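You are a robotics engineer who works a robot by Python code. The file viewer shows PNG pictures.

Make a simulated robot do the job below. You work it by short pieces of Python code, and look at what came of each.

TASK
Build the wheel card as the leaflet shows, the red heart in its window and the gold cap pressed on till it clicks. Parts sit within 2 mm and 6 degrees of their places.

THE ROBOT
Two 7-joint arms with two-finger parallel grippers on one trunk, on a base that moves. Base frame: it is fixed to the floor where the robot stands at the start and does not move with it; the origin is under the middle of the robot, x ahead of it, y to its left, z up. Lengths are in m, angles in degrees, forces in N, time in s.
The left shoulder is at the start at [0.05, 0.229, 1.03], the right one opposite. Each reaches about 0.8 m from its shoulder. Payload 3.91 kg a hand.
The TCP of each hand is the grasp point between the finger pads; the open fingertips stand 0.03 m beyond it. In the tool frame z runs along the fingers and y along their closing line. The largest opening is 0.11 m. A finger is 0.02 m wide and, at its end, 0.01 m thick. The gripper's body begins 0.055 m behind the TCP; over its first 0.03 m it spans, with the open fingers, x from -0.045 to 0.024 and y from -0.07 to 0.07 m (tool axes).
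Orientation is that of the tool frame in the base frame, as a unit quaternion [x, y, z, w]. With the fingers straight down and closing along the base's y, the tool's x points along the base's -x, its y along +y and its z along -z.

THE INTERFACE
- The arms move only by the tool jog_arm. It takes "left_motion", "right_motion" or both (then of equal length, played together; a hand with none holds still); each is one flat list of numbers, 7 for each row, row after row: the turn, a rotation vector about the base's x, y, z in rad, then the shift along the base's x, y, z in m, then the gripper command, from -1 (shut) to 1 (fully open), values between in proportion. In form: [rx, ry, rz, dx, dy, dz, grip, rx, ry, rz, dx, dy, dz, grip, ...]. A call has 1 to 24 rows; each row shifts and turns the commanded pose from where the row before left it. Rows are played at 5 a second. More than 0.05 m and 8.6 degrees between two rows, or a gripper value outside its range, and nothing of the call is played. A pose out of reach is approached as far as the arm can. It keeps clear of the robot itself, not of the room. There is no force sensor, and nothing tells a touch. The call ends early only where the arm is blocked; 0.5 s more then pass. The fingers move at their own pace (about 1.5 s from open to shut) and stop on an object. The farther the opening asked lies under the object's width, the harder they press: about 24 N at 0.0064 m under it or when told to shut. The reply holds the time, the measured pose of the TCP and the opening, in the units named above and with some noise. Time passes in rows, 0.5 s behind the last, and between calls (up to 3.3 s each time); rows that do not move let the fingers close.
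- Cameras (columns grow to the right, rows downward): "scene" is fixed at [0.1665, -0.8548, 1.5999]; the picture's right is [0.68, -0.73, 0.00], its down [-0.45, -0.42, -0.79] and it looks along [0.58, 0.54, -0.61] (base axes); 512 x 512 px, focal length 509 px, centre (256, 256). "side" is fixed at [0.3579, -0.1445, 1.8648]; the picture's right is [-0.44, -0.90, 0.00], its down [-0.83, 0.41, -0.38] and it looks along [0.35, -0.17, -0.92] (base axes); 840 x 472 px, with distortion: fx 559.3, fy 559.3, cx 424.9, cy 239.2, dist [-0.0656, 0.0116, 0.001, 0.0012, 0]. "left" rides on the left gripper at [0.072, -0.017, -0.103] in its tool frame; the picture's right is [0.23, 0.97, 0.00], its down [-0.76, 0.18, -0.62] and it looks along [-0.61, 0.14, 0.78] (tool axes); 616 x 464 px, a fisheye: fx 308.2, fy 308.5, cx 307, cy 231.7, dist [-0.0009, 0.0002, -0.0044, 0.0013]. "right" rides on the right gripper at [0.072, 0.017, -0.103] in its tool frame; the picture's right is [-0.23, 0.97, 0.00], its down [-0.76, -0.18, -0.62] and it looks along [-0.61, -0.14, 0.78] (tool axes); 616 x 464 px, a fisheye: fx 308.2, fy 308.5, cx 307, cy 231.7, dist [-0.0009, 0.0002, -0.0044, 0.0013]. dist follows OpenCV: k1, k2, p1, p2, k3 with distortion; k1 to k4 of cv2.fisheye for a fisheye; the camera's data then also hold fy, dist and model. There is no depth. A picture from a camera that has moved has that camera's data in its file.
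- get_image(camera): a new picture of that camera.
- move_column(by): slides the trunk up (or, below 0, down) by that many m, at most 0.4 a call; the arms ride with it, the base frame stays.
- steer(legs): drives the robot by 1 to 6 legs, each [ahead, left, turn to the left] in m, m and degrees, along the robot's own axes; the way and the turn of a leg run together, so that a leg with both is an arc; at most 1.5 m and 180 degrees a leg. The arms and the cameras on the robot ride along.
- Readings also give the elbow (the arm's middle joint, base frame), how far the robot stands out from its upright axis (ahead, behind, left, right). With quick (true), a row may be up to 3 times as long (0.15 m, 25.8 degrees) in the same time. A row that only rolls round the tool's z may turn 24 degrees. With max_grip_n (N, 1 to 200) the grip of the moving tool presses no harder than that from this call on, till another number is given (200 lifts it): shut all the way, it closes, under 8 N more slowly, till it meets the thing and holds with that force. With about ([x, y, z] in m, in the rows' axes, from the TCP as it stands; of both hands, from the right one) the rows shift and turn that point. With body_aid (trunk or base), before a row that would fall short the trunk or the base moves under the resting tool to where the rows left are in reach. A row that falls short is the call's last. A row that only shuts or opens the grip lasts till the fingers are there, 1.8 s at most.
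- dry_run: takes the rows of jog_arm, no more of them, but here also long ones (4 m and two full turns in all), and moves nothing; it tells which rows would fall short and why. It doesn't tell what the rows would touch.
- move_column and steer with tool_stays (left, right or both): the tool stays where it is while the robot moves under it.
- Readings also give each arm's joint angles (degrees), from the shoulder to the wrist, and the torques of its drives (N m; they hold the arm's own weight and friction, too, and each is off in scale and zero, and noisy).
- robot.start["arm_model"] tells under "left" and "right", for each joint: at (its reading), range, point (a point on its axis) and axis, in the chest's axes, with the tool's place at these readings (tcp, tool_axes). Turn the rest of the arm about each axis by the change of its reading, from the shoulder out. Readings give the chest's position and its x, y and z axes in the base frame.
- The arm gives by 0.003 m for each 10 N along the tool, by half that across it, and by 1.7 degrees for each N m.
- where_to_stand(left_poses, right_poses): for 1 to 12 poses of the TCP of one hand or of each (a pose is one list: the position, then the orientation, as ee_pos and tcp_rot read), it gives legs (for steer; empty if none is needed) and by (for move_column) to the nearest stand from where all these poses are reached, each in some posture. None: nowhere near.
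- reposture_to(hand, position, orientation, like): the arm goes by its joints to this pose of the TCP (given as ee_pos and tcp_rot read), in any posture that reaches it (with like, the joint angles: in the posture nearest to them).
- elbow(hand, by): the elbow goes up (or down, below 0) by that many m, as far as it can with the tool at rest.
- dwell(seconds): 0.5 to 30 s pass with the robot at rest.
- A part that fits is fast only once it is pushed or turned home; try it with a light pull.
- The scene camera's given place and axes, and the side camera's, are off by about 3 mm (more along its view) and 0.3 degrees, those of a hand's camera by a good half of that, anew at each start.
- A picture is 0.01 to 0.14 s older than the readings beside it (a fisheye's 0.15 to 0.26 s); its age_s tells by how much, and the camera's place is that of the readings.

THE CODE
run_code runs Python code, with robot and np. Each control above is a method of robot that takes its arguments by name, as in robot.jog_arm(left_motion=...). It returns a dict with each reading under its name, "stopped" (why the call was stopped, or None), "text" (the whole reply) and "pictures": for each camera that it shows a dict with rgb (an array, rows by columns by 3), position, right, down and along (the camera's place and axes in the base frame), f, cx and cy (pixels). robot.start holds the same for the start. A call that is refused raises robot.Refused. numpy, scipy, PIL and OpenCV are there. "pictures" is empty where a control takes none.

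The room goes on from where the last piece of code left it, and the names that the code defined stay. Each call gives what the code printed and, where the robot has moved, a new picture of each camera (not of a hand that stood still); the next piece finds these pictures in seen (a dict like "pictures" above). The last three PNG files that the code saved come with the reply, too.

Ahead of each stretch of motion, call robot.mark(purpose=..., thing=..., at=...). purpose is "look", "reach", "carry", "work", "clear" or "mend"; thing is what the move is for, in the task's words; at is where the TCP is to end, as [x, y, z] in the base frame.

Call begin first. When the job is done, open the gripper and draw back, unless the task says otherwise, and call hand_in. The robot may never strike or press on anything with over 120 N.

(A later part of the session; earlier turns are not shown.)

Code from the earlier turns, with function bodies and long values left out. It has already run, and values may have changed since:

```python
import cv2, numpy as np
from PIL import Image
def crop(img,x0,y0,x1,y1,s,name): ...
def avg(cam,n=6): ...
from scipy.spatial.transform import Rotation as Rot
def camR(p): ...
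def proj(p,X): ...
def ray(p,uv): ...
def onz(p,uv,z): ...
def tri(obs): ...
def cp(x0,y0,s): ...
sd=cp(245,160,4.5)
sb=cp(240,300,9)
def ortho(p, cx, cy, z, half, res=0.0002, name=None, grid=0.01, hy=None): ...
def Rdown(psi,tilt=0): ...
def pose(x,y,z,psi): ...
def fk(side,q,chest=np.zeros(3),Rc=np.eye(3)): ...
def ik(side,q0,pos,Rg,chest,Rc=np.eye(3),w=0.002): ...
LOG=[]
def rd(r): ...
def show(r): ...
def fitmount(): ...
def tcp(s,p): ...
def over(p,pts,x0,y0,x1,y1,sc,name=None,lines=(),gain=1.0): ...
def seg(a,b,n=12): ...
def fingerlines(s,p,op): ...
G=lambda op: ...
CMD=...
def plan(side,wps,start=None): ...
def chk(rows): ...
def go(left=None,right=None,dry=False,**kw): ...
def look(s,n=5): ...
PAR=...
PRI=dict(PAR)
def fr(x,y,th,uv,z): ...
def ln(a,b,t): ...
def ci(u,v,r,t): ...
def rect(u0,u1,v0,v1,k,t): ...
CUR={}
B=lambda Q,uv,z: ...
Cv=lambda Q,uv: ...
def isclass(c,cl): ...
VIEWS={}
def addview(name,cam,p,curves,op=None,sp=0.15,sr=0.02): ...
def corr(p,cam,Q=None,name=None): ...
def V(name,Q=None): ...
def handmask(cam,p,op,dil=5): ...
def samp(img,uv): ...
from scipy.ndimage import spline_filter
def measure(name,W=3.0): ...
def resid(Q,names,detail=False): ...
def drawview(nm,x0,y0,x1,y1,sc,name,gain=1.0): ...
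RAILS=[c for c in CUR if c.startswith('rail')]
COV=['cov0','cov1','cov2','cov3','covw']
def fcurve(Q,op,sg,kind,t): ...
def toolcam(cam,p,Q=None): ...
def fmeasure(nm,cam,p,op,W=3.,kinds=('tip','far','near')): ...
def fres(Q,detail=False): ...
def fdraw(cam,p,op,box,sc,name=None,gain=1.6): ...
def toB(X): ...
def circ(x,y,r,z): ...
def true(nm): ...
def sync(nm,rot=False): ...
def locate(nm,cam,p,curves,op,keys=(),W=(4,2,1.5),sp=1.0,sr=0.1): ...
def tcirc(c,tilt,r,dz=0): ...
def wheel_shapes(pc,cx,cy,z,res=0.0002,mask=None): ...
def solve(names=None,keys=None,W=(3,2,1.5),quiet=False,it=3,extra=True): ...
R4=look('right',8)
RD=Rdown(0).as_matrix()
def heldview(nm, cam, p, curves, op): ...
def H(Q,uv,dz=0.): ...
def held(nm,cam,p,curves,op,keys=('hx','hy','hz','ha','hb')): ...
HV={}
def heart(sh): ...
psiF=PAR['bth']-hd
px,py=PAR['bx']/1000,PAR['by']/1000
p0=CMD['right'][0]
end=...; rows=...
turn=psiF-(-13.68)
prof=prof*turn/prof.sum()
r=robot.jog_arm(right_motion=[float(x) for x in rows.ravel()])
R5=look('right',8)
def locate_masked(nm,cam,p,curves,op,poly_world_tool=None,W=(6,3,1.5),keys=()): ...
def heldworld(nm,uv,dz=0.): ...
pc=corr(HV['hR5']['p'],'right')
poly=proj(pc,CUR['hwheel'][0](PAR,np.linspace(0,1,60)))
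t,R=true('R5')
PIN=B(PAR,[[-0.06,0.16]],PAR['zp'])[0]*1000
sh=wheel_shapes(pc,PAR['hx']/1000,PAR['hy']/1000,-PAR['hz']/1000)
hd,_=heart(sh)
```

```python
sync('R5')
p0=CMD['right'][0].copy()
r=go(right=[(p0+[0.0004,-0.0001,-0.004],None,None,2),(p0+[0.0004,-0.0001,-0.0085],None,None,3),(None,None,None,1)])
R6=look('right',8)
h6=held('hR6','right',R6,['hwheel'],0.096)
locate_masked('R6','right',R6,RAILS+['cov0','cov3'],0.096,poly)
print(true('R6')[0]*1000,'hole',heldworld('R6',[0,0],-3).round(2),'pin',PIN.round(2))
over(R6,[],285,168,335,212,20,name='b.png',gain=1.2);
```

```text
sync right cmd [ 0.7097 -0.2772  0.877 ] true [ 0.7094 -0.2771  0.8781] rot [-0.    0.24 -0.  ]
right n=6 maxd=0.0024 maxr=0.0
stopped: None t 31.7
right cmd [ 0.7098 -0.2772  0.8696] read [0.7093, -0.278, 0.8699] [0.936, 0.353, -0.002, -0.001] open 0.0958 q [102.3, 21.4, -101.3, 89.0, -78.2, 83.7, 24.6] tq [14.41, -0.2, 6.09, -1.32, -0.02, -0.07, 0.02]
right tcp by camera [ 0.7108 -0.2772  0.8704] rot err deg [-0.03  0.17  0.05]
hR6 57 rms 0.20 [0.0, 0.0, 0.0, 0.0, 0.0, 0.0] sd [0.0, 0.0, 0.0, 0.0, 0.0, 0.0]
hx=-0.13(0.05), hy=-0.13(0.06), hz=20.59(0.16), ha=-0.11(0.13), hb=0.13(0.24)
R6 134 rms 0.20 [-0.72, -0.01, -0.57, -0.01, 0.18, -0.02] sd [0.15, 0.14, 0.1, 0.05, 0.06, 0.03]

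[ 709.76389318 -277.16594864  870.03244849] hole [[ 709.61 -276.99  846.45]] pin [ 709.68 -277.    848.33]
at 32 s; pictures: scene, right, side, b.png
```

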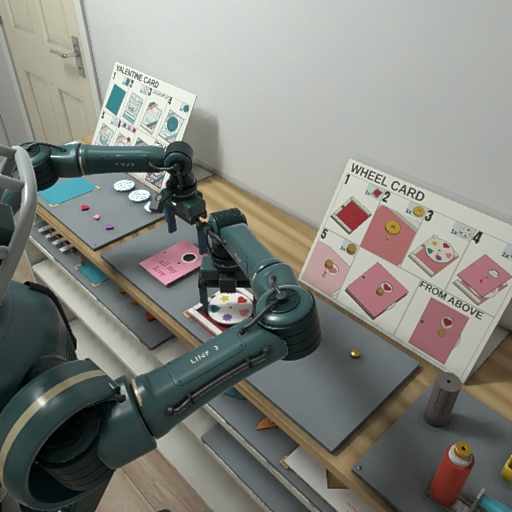

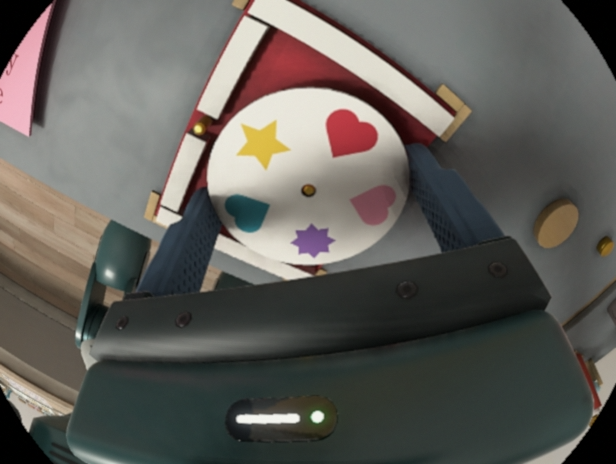

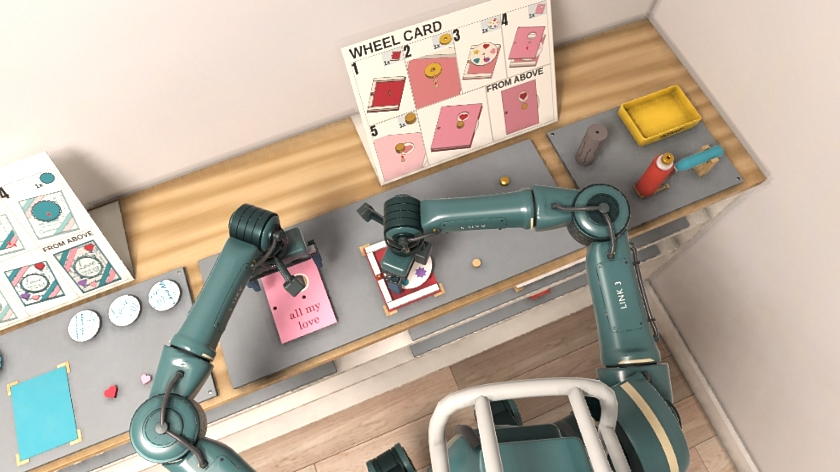

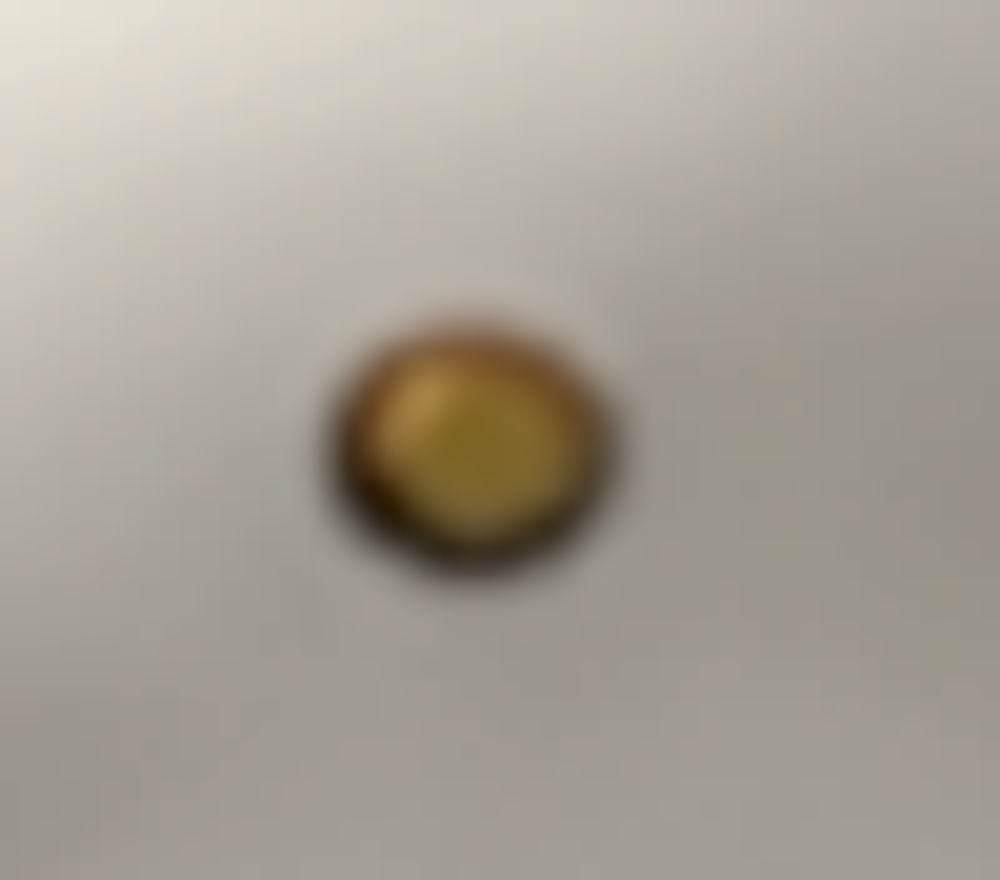

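```python
p0=CMD['right'][0].copy()
r=go(right=[([p0[0],p0[1],0.8634],None,None,4),(None,None,None,1)])
robot.mark(purpose='clear',thing='wheel',at=[0.7098,-0.2772,0.90])
r=go(right=[(None,None,G(0.1025),1)])
R7=look('right',8)
h7=held('hR7','right',R7,['hwheel'],0.1025)
pc=corr(HV['hR7']['p'],'right'); poly=proj(pc,CUR['hwheel'][0](PAR,np.linspace(0,1,60)))
locate_masked('R7','right',R7,RAILS+['cov0','cov3'],0.1025,poly)
t,R=true('R7'); print(t*1000,'wheel top',heldworld('R7',[0,0],0).round(2),'pin',PIN.round(2))
sh=wheel_shapes(pc,PAR['hx']/1000,PAR['hy']/1000,-PAR['hz']/1000); hd,_=heart(sh)
print('heart',hd+np.degrees((Rot.from_matrix(R)*Rdown(0).inv()).as_rotvec())[2],PAR['bth'])
over(R7,[],120,0,520,300,3.6,name='a.png',gain=1.2);
```

```text
right n=5 maxd=0.0021 maxr=0.0
stopped: None t 32.8
right cmd [ 0.7098 -0.2772  0.8634] read [0.708, -0.2775, 0.8642] [0.936, 0.353, -0.001, 0.0] open 0.0958 q [101.8, 21.4, -101.6, 89.2, -78.8, 83.2, 24.8] tq [13.49, -0.16, 5.3, -1.08, 0.02, -0.06, 0.04]
right n=1 maxd=0.0000 maxr=0.0
stopped: None t 33.4
right cmd [ 0.7098 -0.2772  0.8634] read [0.7085, -0.278, 0.8643] [0.936, 0.353, 0.0, 0.0] open 0.1024 q [101.8, 21.5, -101.6, 89.2, -78.8, 83.1, 24.8] tq [12.83, -0.67, 5.48, -0.74, 0.21, -0.19, 0.03]
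right tcp by camera [ 0.7122 -0.2779  0.864 ] rot err deg [-0.05 -0.03  0.  ]
hR7 73 rms 0.12 [0.0, 0.0, 0.0, 0.0, 0.0, 0.0] sd [0.0, 0.0, 0.0, 0.0, 0.0, 0.0]
hx=-0.01(0.05), hy=-1.80(0.04), hz=23.97(0.12), ha=-0.40(0.12), hb=0.22(0.18)
R7 133 rms 0.20 [-1.34, -0.81, -0.04, 0.15, 0.11, -0.02] sd [0.14, 0.15, 0.1, 0.05, 0.06, 0.03]

[ 710.6957896  -278.37924349  863.9838171 ] wheel top [[ 709.45 -276.98  840.02]] pin [ 709.68 -277.    848.33]
heart -3.6669405168004516 -3.435466795614525
at 33 s; pictures: scene, right, side, a.png
```

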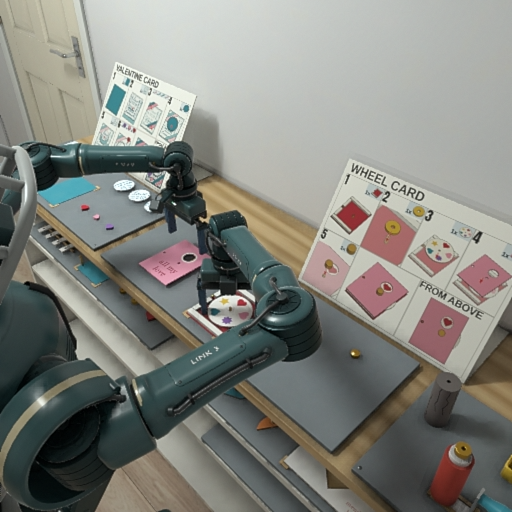

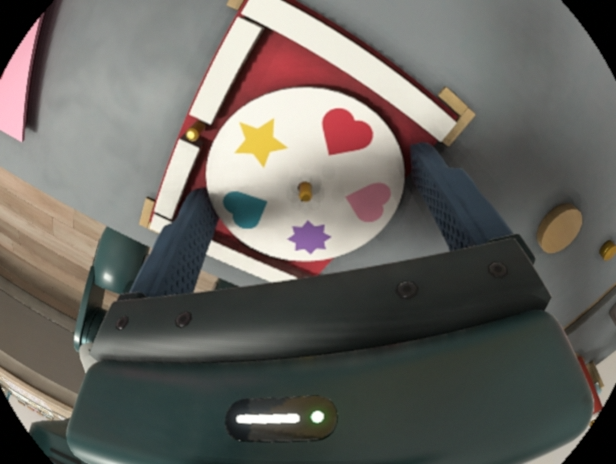

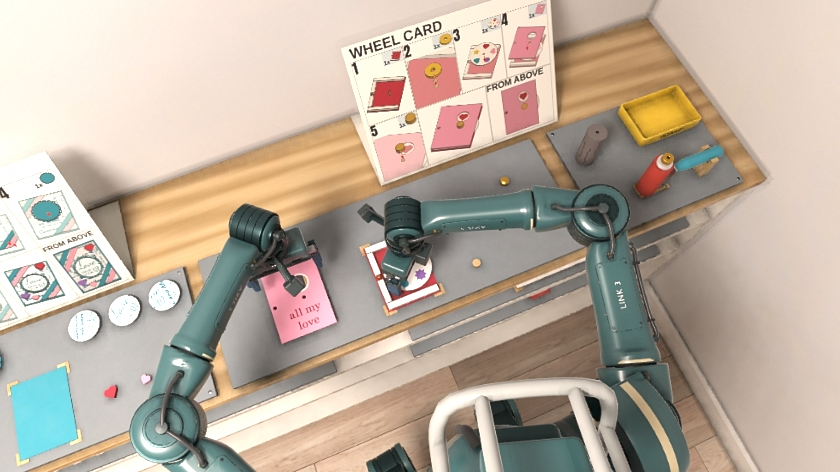

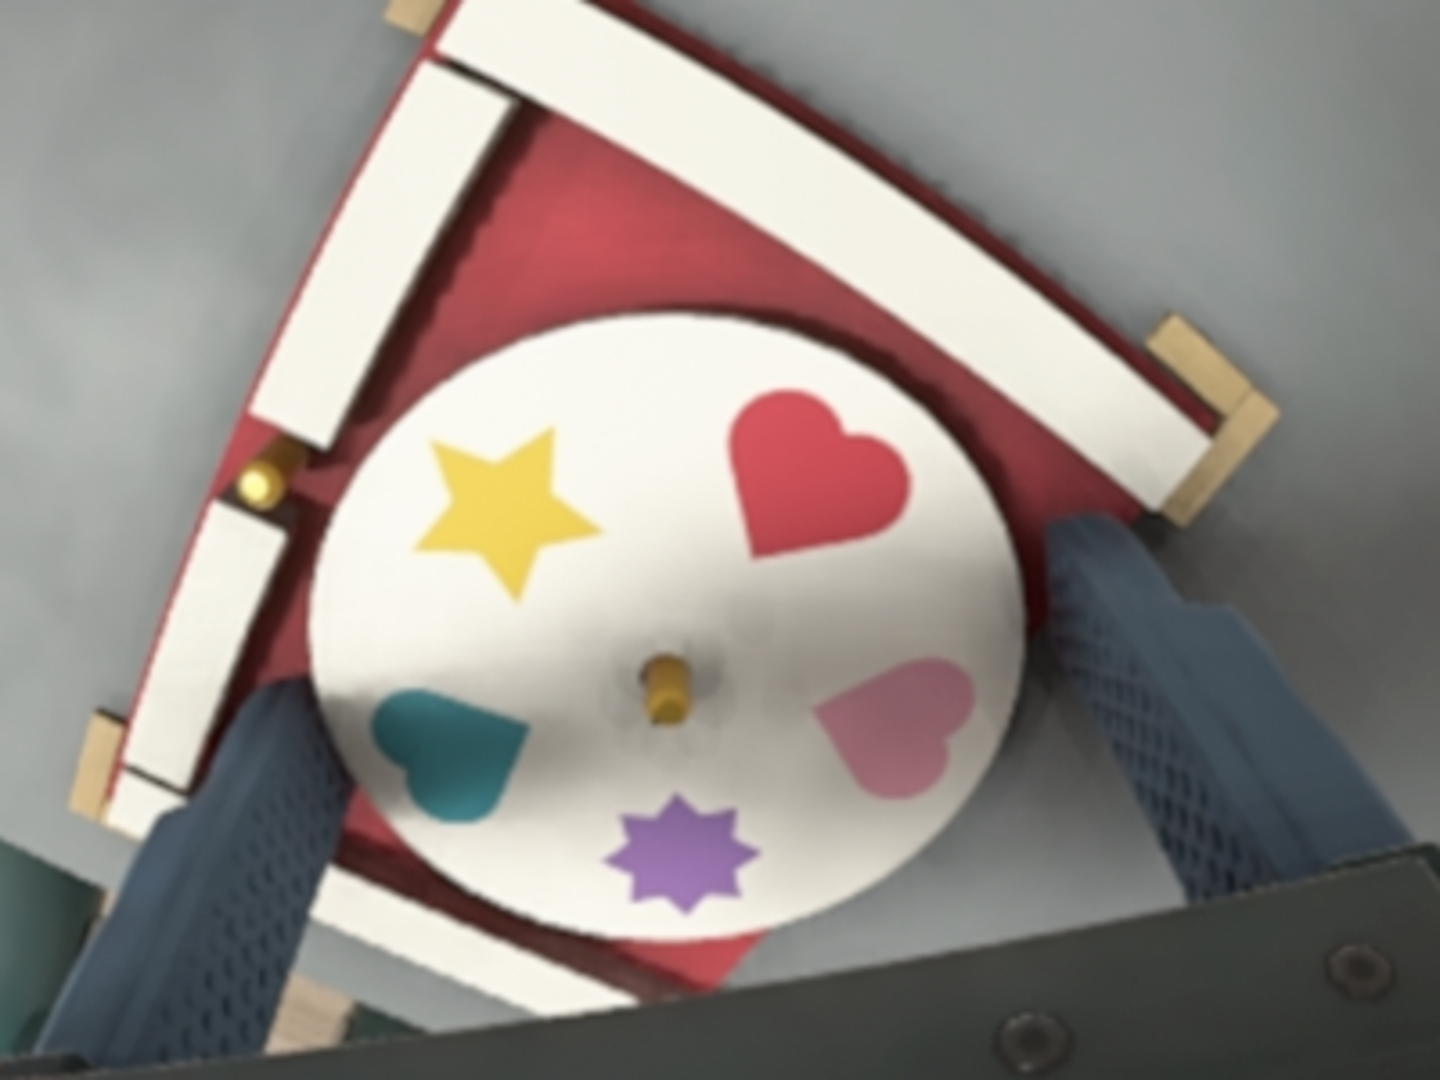

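```python
r2=cp(200,0,4)
Xc,e=tri([(V('S0'),sd(1168,90)),(V('C0'),sb(1038,474)),(V('R2'),r2(147,708)),(V('L1'),cp(80,15,7)(108,738))]); print(Xc,e)
p0=CMD['right'][0].copy()
robot.mark(purpose='clear',thing='wheel',at=[round(Xc[0],4),round(Xc[1],4),0.90])
r=go(right=[(p0+[0.0005,-0.0006,0.004],None,None,2),(p0+[0.0005,-0.0006,0.016],None,None,2),(p0+[0.006,-0.02,0.04],None,None,2),([0.765,-0.46,0.92],None,G(0.036),6),([Xc[0],Xc[1],0.90],None,None,5)])
R8=look('right',8)
S3=avg('side',4); C3=avg('scene',4)
over(R8,[],240,100,380,240,8,name='a.png',gain=1.2)
crop(S3['rgb'],350,215,465,325,9,'b.png')
print(wheel_shapes(corr(S3,'side'),PIN[0]/1000,PIN[1]/1000,0.840))
```

```text
[ 0.79235681 -0.54083046  0.83903207] [array([0.08, 0.5 ]), array([ 0.16, -0.15]), array([-0.16,  0.41]), array([0.09, 0.2 ])]
right n=17 maxd=0.0339 maxr=0.0
stopped: None t 37.4
right cmd [ 0.7924 -0.5408  0.9   ] read [0.7915, -0.543, 0.901] [0.935, 0.355, 0.0, -0.002] open 0.0617 q [104.1, 44.1, -103.0, 69.6, -79.3, 90.8, -17.1] tq [14.97, -2.19, 5.56, -1.49, 0.08, 0.04, 0.01]
right tcp by camera [ 0.794  -0.5423  0.9004] rot err deg [ 0.03  0.06 -0.01]
{'red': (np.float64(-3.1), np.float64(32.5), 274), 'yellow': (np.float64(69.6), np.float64(30.9), 187), 'teal': (np.float64(140.6), np.float64(33.9), 257), 'purple': (np.float64(-149.0), np.float64(31.4), 226), 'pink': (np.float64(-77.1), np.float64(32.6), 250)}
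at 39 s; pictures: scene, right, side, a.png, b.png
```

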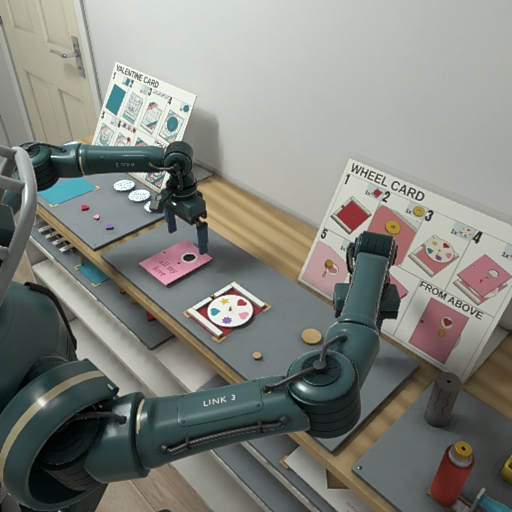

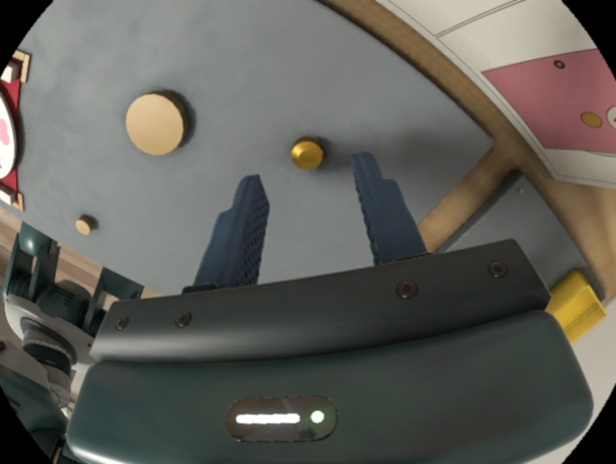

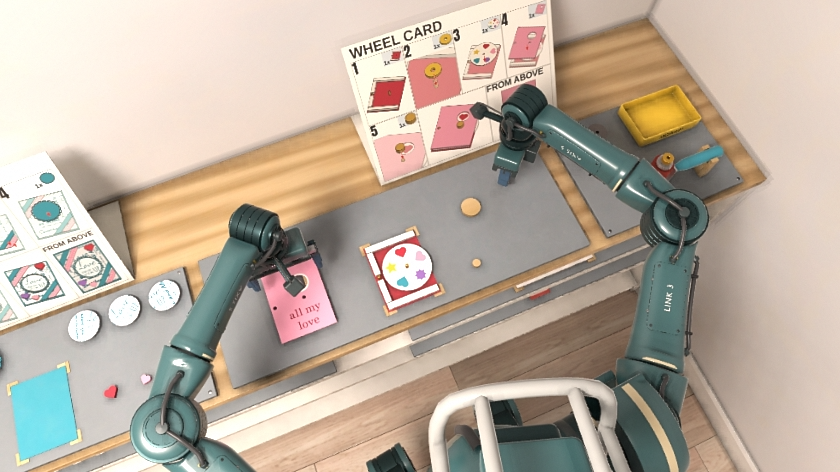

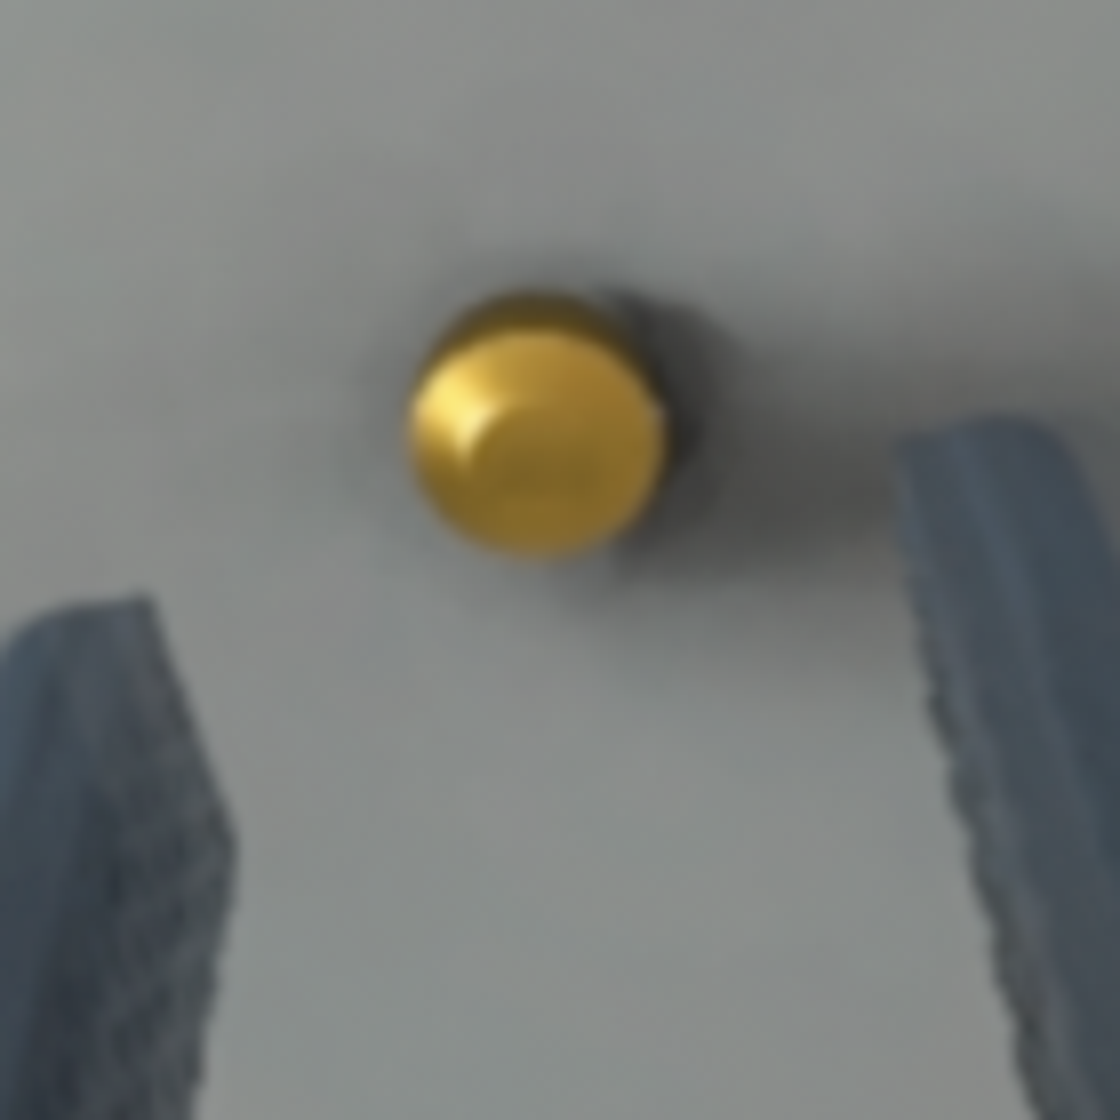

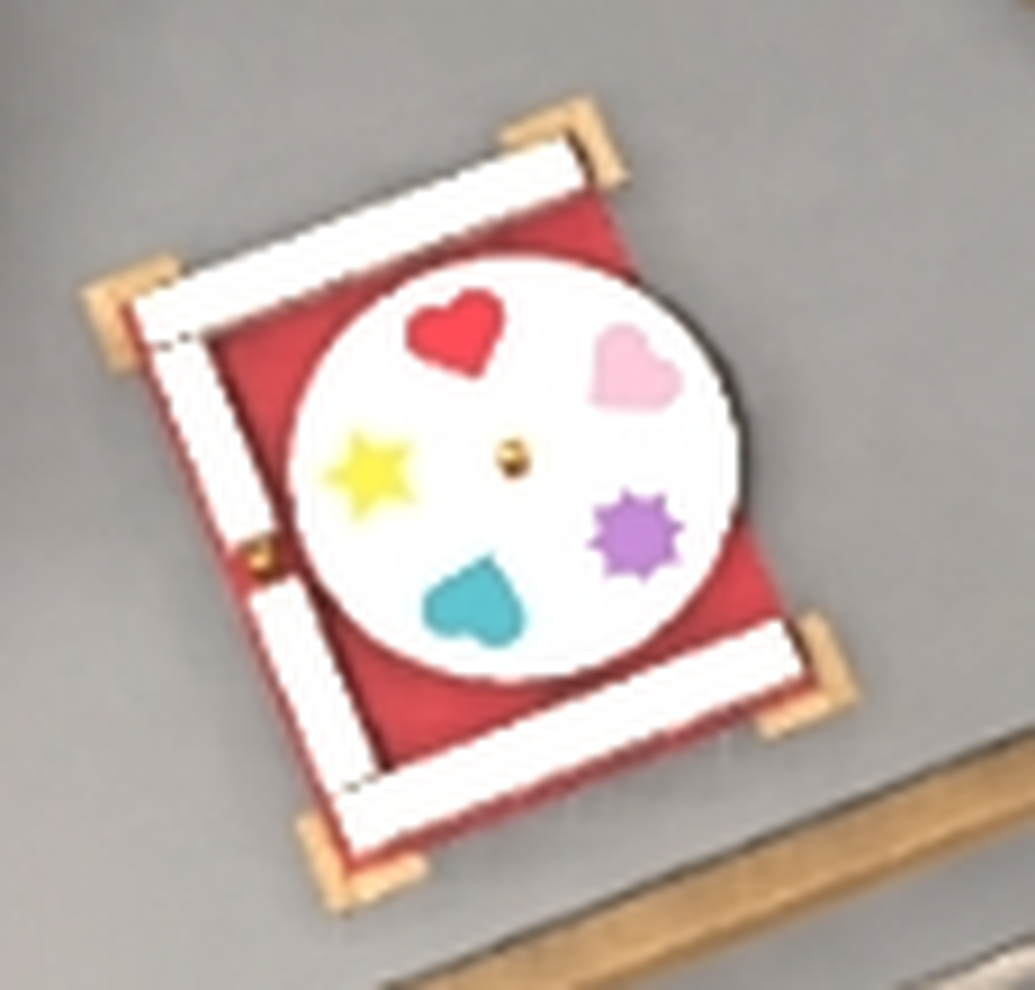

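```python
L9=look('left',8)
locate_masked('L9','left',L9,['railF0','railF1','railF2','railF3','railB0','railB2','railB3']+COV+['covh','covh2'],0.11)
sync('L9')
gp=Cv(PAR,[[39,12]])[0]; print(gp)
t,R=true('L9'); Rtar=Rdown(PAR['cth']); dR=Rtar*Rot.from_matrix(R).inv(); print(np.degrees(dR.as_rotvec()))
robot.mark(purpose='reach',thing='pink cover',at=[round(gp[0],4),round(gp[1],4),0.864])
r=go(left=[([gp[0],gp[1],0.880],dR*CMD['left'][1],None,4),([gp[0],gp[1],0.875],None,None,3),(None,None,None,1)])
def coverrel(nm):
    t,R=true(nm); c,s=np.cos(np.radians(PAR['cth'])),np.sin(np.radians(PAR['cth'])); tip=(t+R[:,2]*0.03)*1000; d=tip-[PAR['cx'],PAR['cy'],PAR['cz']]
    print('tip centre in cover frame u,v,z',np.round([c*d[0]+s*d[1],-s*d[0]+c*d[1],d[2]],2),'rot',np.degrees((Rot.from_matrix(R)*Rdown(PAR['cth']).inv()).as_rotvec()).round(2))
    return np.array([c*d[0]+s*d[1],-s*d[0]+c*d[1],d[2]])
L10=look('left',8)
locate_masked('L10','left',L10,COV+['covh','covh2'],0.11)
e=coverrel('L10')
drawview('L10',120,0,520,290,3.6,'a.png')
```

```text
left tcp by camera [ 0.7786 -0.0644  0.9097] rot err deg [ 0.04  0.07 -0.15]
L9 215 rms 0.15 [-0.25, 0.64, -0.71, -0.18, 0.06, 0.04] sd [0.22, 0.14, 0.08, 0.04, 0.07, 0.02]

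sync left cmd [ 0.778 -0.063  0.91 ] true [ 0.7782 -0.0641  0.9089] rot [-0.15  0.13 -0.11]
[ 0.77872423 -0.06342491  0.84144809]
[ 0.32777299 -0.00692334  0.21425238]
left n=8 maxd=0.0098 maxr=0.1
stopped: None t 40.5
left cmd [ 0.7787 -0.0634  0.875 ] read [0.7797, -0.0639, 0.8755] [0.029, 1.0, -0.001, 0.001] open 0.1099 q [101.1, 28.3, -101.4, 75.9, -79.0, 86.4, -137.0] tq [11.71, -0.66, 5.26, -2.36, 0.08, -0.04, 0.03]
left tcp by camera [ 0.7783 -0.0634  0.8761] rot err deg [-0.24  0.15  0.12]
L10 117 rms 0.15 [0.38, -0.05, -0.88, 0.02, -0.02, 0.05] sd [0.16, 0.24, 0.09, 0.09, 0.06, 0.05]

tip centre in cover frame u,v,z [38.97 12.09  3.76] rot [-0.06 -0.    0.27]
at 41 s; pictures: scene, right, left, side, a.png
```

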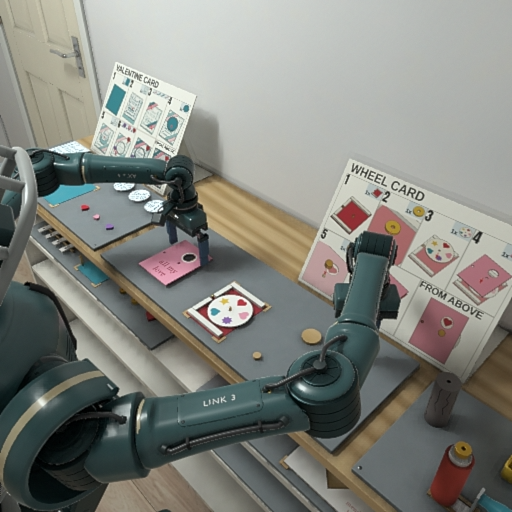

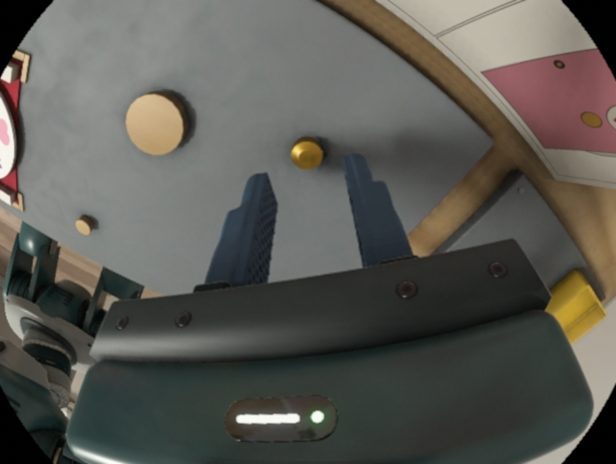

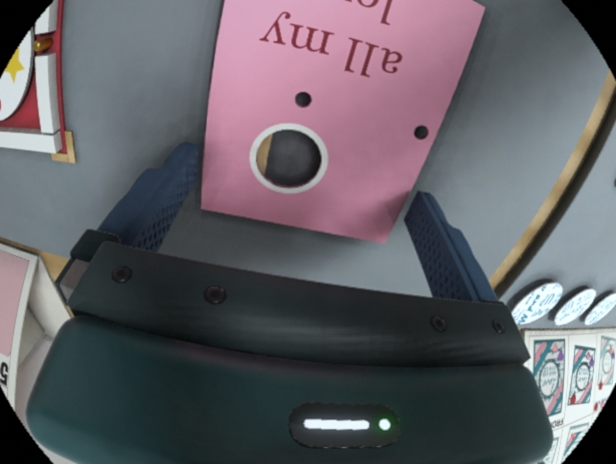

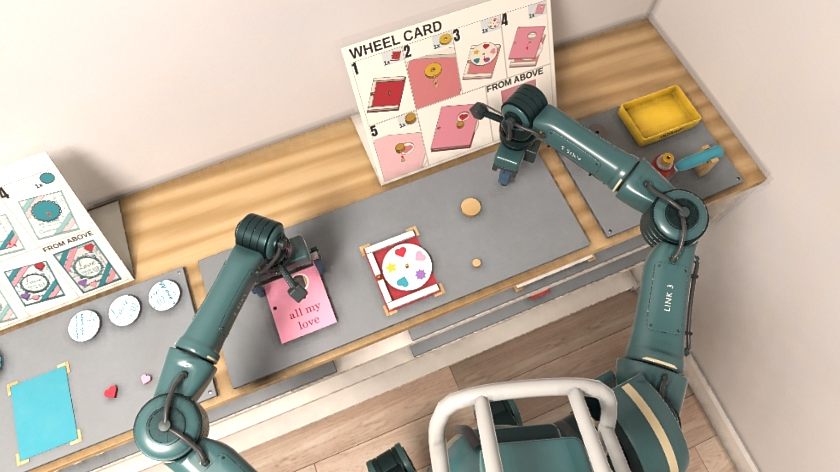

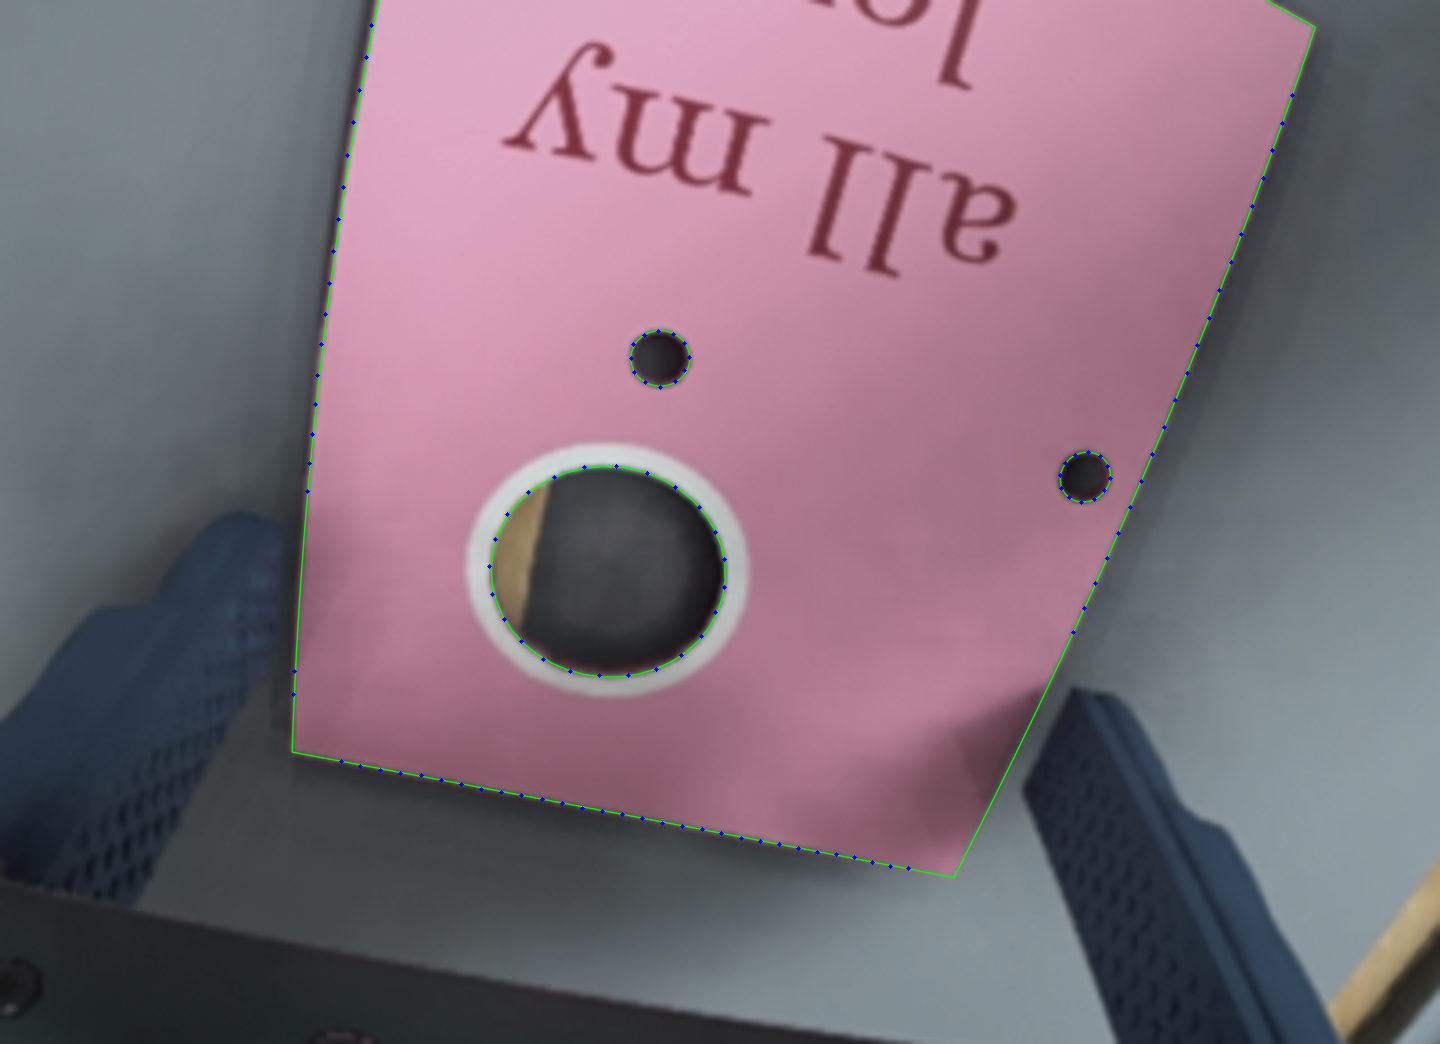

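```python
p0=CMD['left'][0].copy()
Rn=Rot.from_rotvec(np.radians([0.03,0,-0.22]))*CMD['left'][1]
r=go(left=[(p0+[0,-0.0001,-0.0045],Rn,None,3),(p0+[0,-0.0001,-0.011],None,None,4),(None,None,None,1)])
L11=look('left',8)
locate_masked('L11','left',L11,COV+['covh','covh2']+['railF0','railF1','railF2','railF3'],0.11)
e=coverrel('L11')
drawview('L11',120,0,520,290,3.6,'a.png')
```

```text
left n=8 maxd=0.0021 maxr=0.1
stopped: None t 42.2
left cmd [ 0.7787 -0.0635  0.864 ] read [0.7791, -0.0642, 0.8652] [0.03, 1.0, 0.0, 0.003] open 0.1099 q [100.2, 28.3, -101.8, 76.4, -79.9, 85.3, -136.9] tq [11.88, -0.13, 5.12, -1.92, 0.03, -0.11, 0.12]
left tcp by camera [ 0.7792 -0.0642  0.8653] rot err deg [-0.09 -0.09  0.04]
L11 137 rms 0.17 [-0.43, 1.25, 0.09, -0.11, 0.12, 0.1] sd [0.14, 0.17, 0.07, 0.06, 0.05, 0.04]

tip centre in cover frame u,v,z [38.81 12.39 -6.24] rot [-0.02 -0.1   0.03]
at 42 s; pictures: scene, left, side, a.png
```

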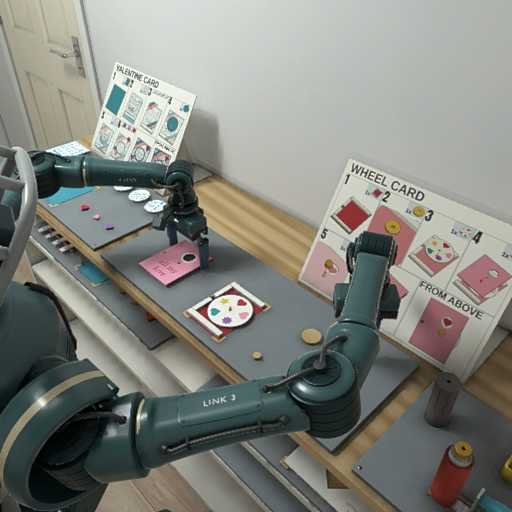

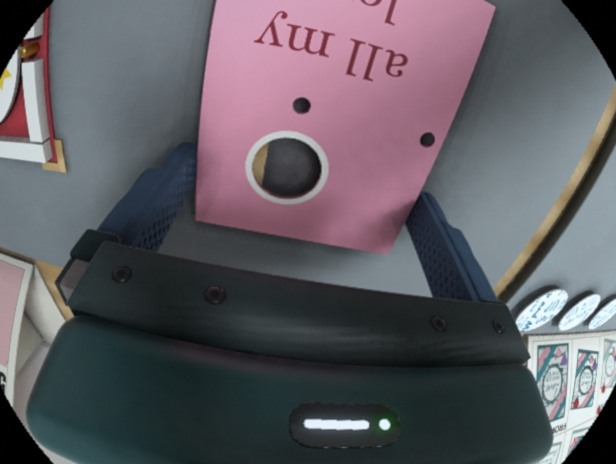

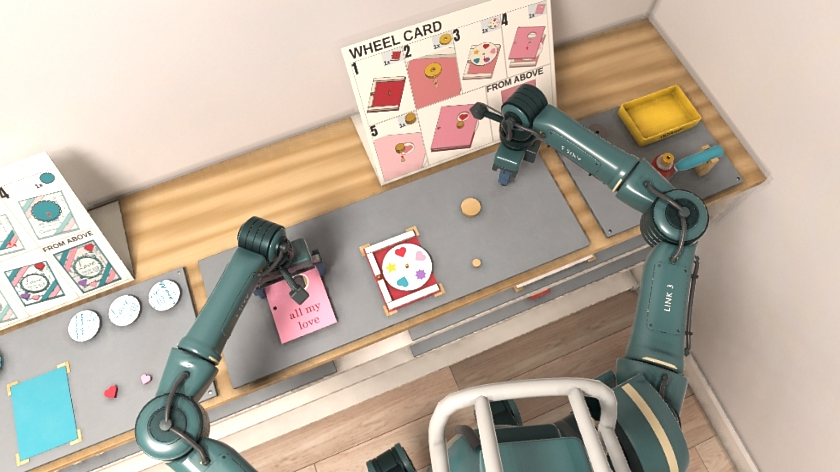

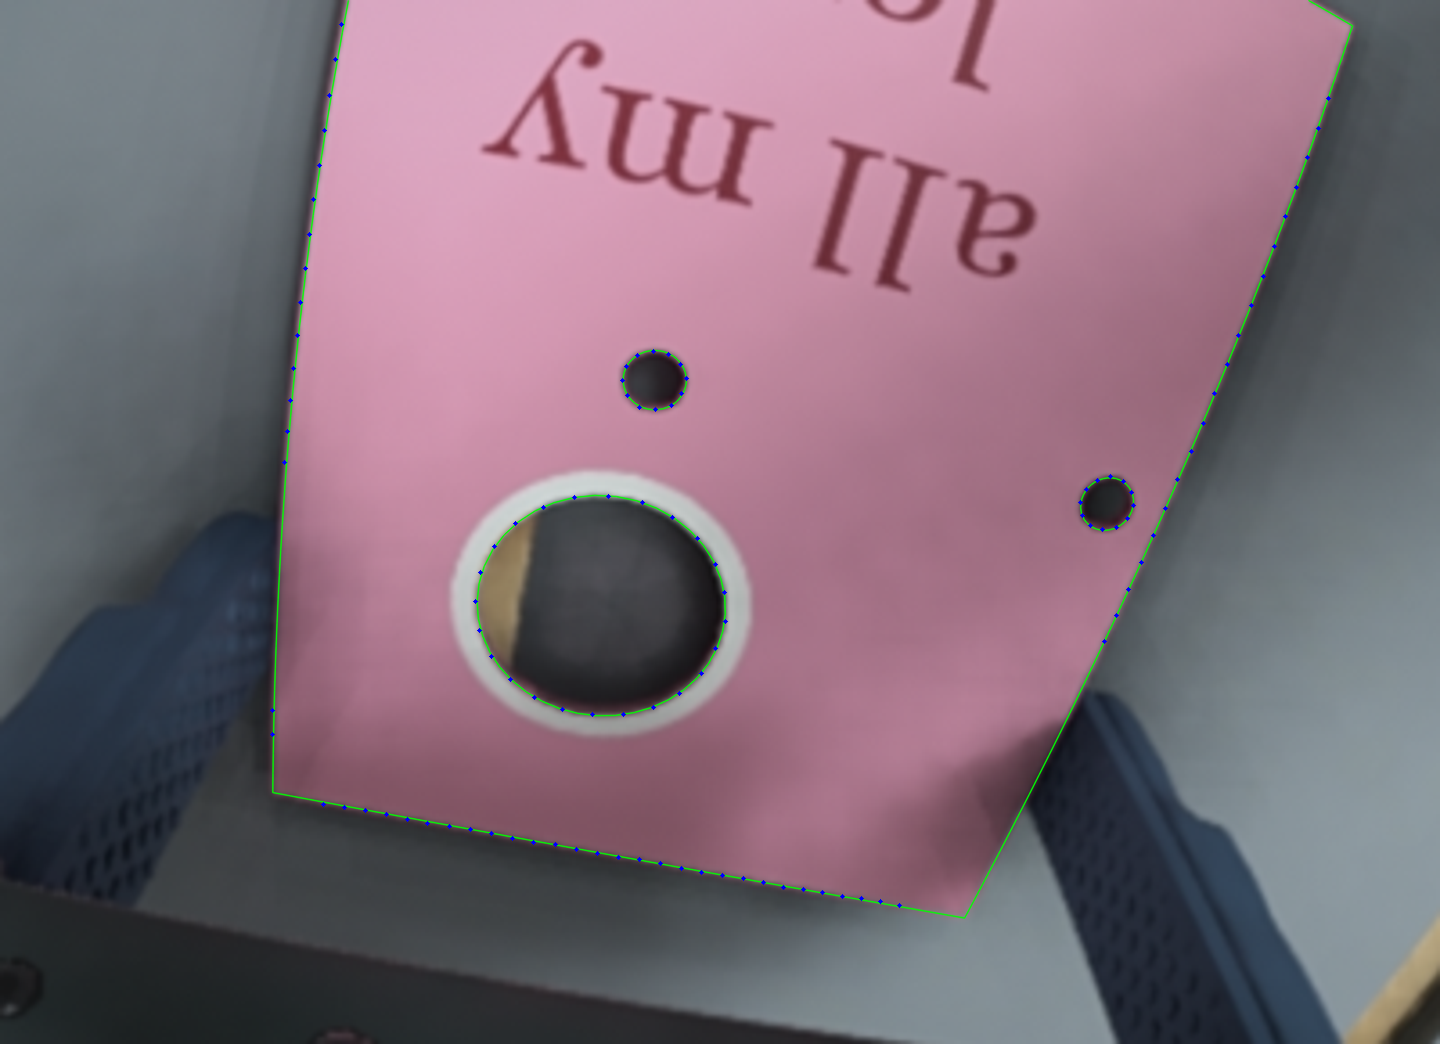

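```python
r=go(left=[(None,None,-1.0,1),(None,None,-1.0,1)],max_grip_n=12)
tp=B(PAR,[[39-0.06,12.16]],0)[0]
robot.mark(purpose='carry',thing='pink cover',at=[round(tp[0],4),round(tp[1],4),0.866])
p0=CMD['left'][0].copy()
r=go(left=[(p0+[0,0,0.024],None,None,5)])
L12=look('left',8)
for k in range(4): CUR['hcov%d'%k]=(lambda Q,t,k=k:H(Q,rect(-Q['cu'],Q['cu'],Q['cv0'],Q['cv1'],k,t)),40,'pink',1,False)
CUR['hcovh']=(lambda Q,t:H(Q,ci(0,0,Q['crh'],t)),20,'pink',-1,True)
CUR['hcovh2']=(lambda Q,t:H(Q,ci(0,Q['ch2'],Q['crh'],t)),20,'pink',-1,True)
CUR['hcovw']=(lambda Q,t:H(Q,ci(Q['cwu'],0,Q['crw'],t)),40,'white',-1,True)
HC=['hcov0','hcov1','hcov2','hcov3','hcovh','hcovh2','hcovw']; K6=('hx','hy','hz','ha','hb','hc')
for k,v in dict(hx=-39.,hy=-12.,hz=23.3,ha=0.,hb=0.,hc=0.).items(): PAR[k]=PRI[k]=v
print(held('hL12','left',L12,HC,0.108,K6))
over(L12,[],0,0,616,330,2.4,name='a.png',gain=1.2);
```

```text
left n=2 maxd=0.0000 maxr=0.0
stopped: None t 43.0
left cmd [ 0.7787 -0.0635  0.864 ] read [0.7791, -0.064, 0.8651] [0.03, 1.0, 0.0, 0.002] open 0.1074 q [100.2, 28.4, -101.8, 76.4, -79.8, 85.3, -137.0] tq [11.92, -0.5, 5.43, -1.51, 0.04, -0.1, 0.05]
left n=5 maxd=0.0071 maxr=0.0
stopped: None t 44.3
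left cmd [ 0.7787 -0.0635  0.888 ] read [0.7786, -0.0638, 0.8899] [0.03, 1.0, 0.0, 0.003] open 0.1074 q [102.2, 28.1, -100.6, 75.7, -78.6, 87.9, -137.3] tq [11.13, -0.96, 5.27, -2.25, 0.03, -0.08, 0.07]
left tcp by camera [ 0.7797 -0.0642  0.8886] rot err deg [-0.06 -0.05 -0.03]
hL12 159 rms 0.16 [0.0, 0.0, 0.0, 0.0, 0.0, 0.0] sd [0.0, 0.0, 0.0, 0.0, 0.0, 0.0]
hx=-38.72(0.04), hy=-12.13(0.03), hz=22.54(0.06), ha=0.02(0.10), hb=0.09(0.05), hc=0.14(0.04)
{'hx': -38.71781899875545, 'hy': -12.126736207578634, 'hz': 22.543284983043346, 'ha': 0.019514836403927573, 'hb': 0.09191950709646658, 'hc': 0.13738054218841608}
at 44 s; pictures: scene, left, side, a.png
```

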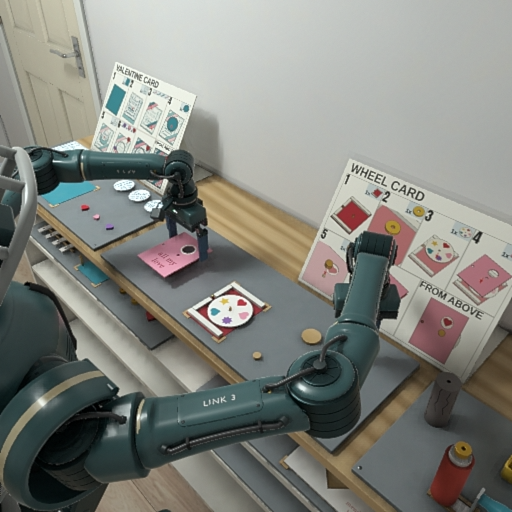

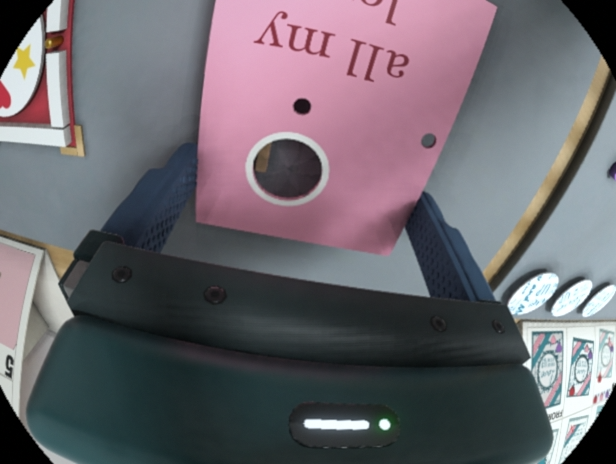

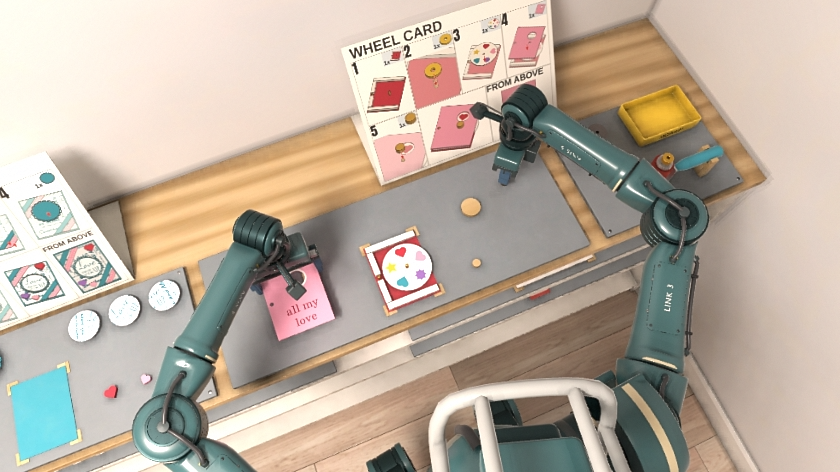

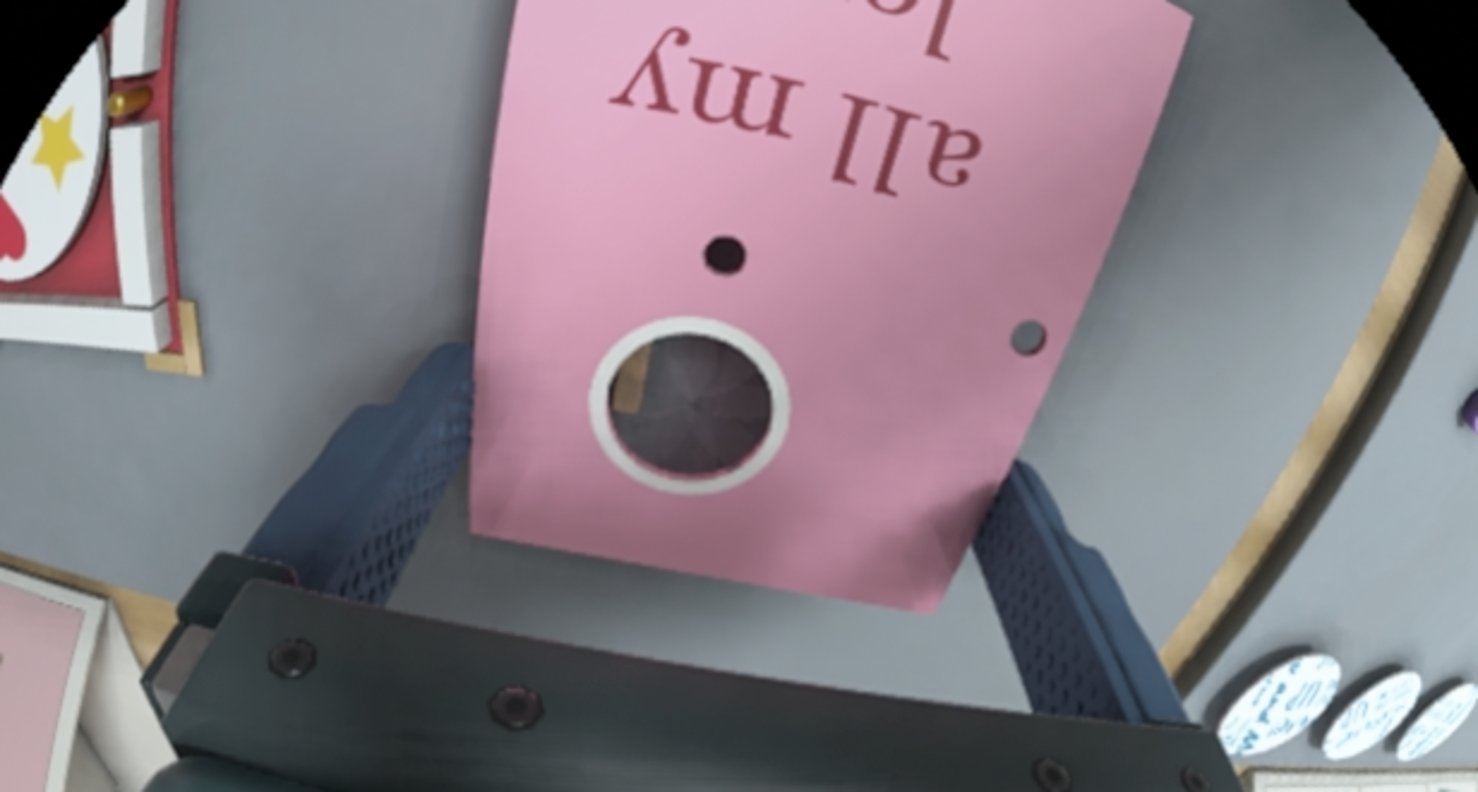

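```python
pcl=corr(HV['hL12']['p'],'left')
def covpoly(pc): return np.vstack([proj(pc,CUR['hcov%d'%k][0](PAR,np.linspace(0,1,20))) for k in range(4)])
locate_masked('L12','left',L12,['railF0','railF1','railF2','railF3','railB0','railB2','railB3','railA1','railA2','railA0'],0.108,covpoly(pcl))
t,R=true('L12'); print(t*1000,np.degrees((Rot.from_matrix(R)*Rdown(PAR['cth']).inv()).as_rotvec()).round(2),CMD['left'][0])
# commanded -> true offset is taken from the gripping pose (cover at rest = model)
hand_at_pick=Cv(PAR,[[-PAR['hx'],-PAR['hy']]])[0]; print('true xy at pick',hand_at_pick*1000)
CMD['left'][0][:2]=hand_at_pick[:2]
goal=B(PAR,[[-PAR['hx']-0.06,-PAR['hy']+0.16]],0)[0]; print(goal)
Rn=Rot.from_rotvec([0,0,np.radians(PAR['bth']-PAR['cth'])])*CMD['left'][1]
r=go(left=[([0.763,-0.165,0.891],None,None,5),([goal[0],goal[1]+0.003,0.886],Rn,None,5),([goal[0],goal[1],0.876],None,None,4),(None,None,None,2)])
L13=look('left',10)
print(held('hL13','left',L13,['hcov0','hcov1','hcov2','hcov3','hcovh','hcovh2'],0.108,K6))
over(L13,[],0,0,616,330,2.4,name='a.png',gain=1.2)
a=over(L13,[],282,86,322,126,16,gain=1.3); b=over(L13,[],409,121,449,161,16,gain=1.3); Image.fromarray(np.hstack([a,b])).save('b.png')
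```

```text
L12 71 rms 0.07 [-0.19, 0.26, -1.96, 0.1, 0.06, 0.03] sd [0.43, 0.42, 0.47, 0.12, 0.13, 0.1]

[779.41560604 -63.78228447 886.63309246] [ 0.21 -0.12 -0.12] [ 0.77872423 -0.06352491  0.888     ]
true xy at pick [778.45026855 -63.28127249 841.44808514]
[ 0.74905624 -0.26721078  0.        ]
left n=16 maxd=0.0271 maxr=0.0
stopped: None t 47.6
left cmd [ 0.7491 -0.2672  0.876 ] read [0.75, -0.2682, 0.8776] [0.03, 1.0, 0.0, 0.003] open 0.1074 q [99.5, -1.2, -98.9, 60.7, -77.5, 86.7, -122.8] tq [11.71, -0.05, 4.75, -2.19, 0.04, 0.01, 0.05]
left tcp by camera [ 0.7505 -0.2675  0.8756] rot err deg [-0.16 -0.05  0.11]
hL13 106 rms 0.14 [0.0, 0.0, 0.0, 0.0, 0.0, 0.0] sd [0.0, 0.0, 0.0, 0.0, 0.0, 0.0]
hx=-38.69(0.05), hy=-12.16(0.04), hz=22.52(0.07), ha=0.08(0.11), hb=0.17(0.06), hc=0.15(0.05)
{'hx': -38.692434280117325, 'hy': -12.1563467413699, 'hz': 22.517235454150995, 'ha': 0.07774365340314054, 'hb': 0.1701923886771131, 'hc': 0.14941144223133943}
at 48 s; pictures: scene, left, side, a.png, b.png
```

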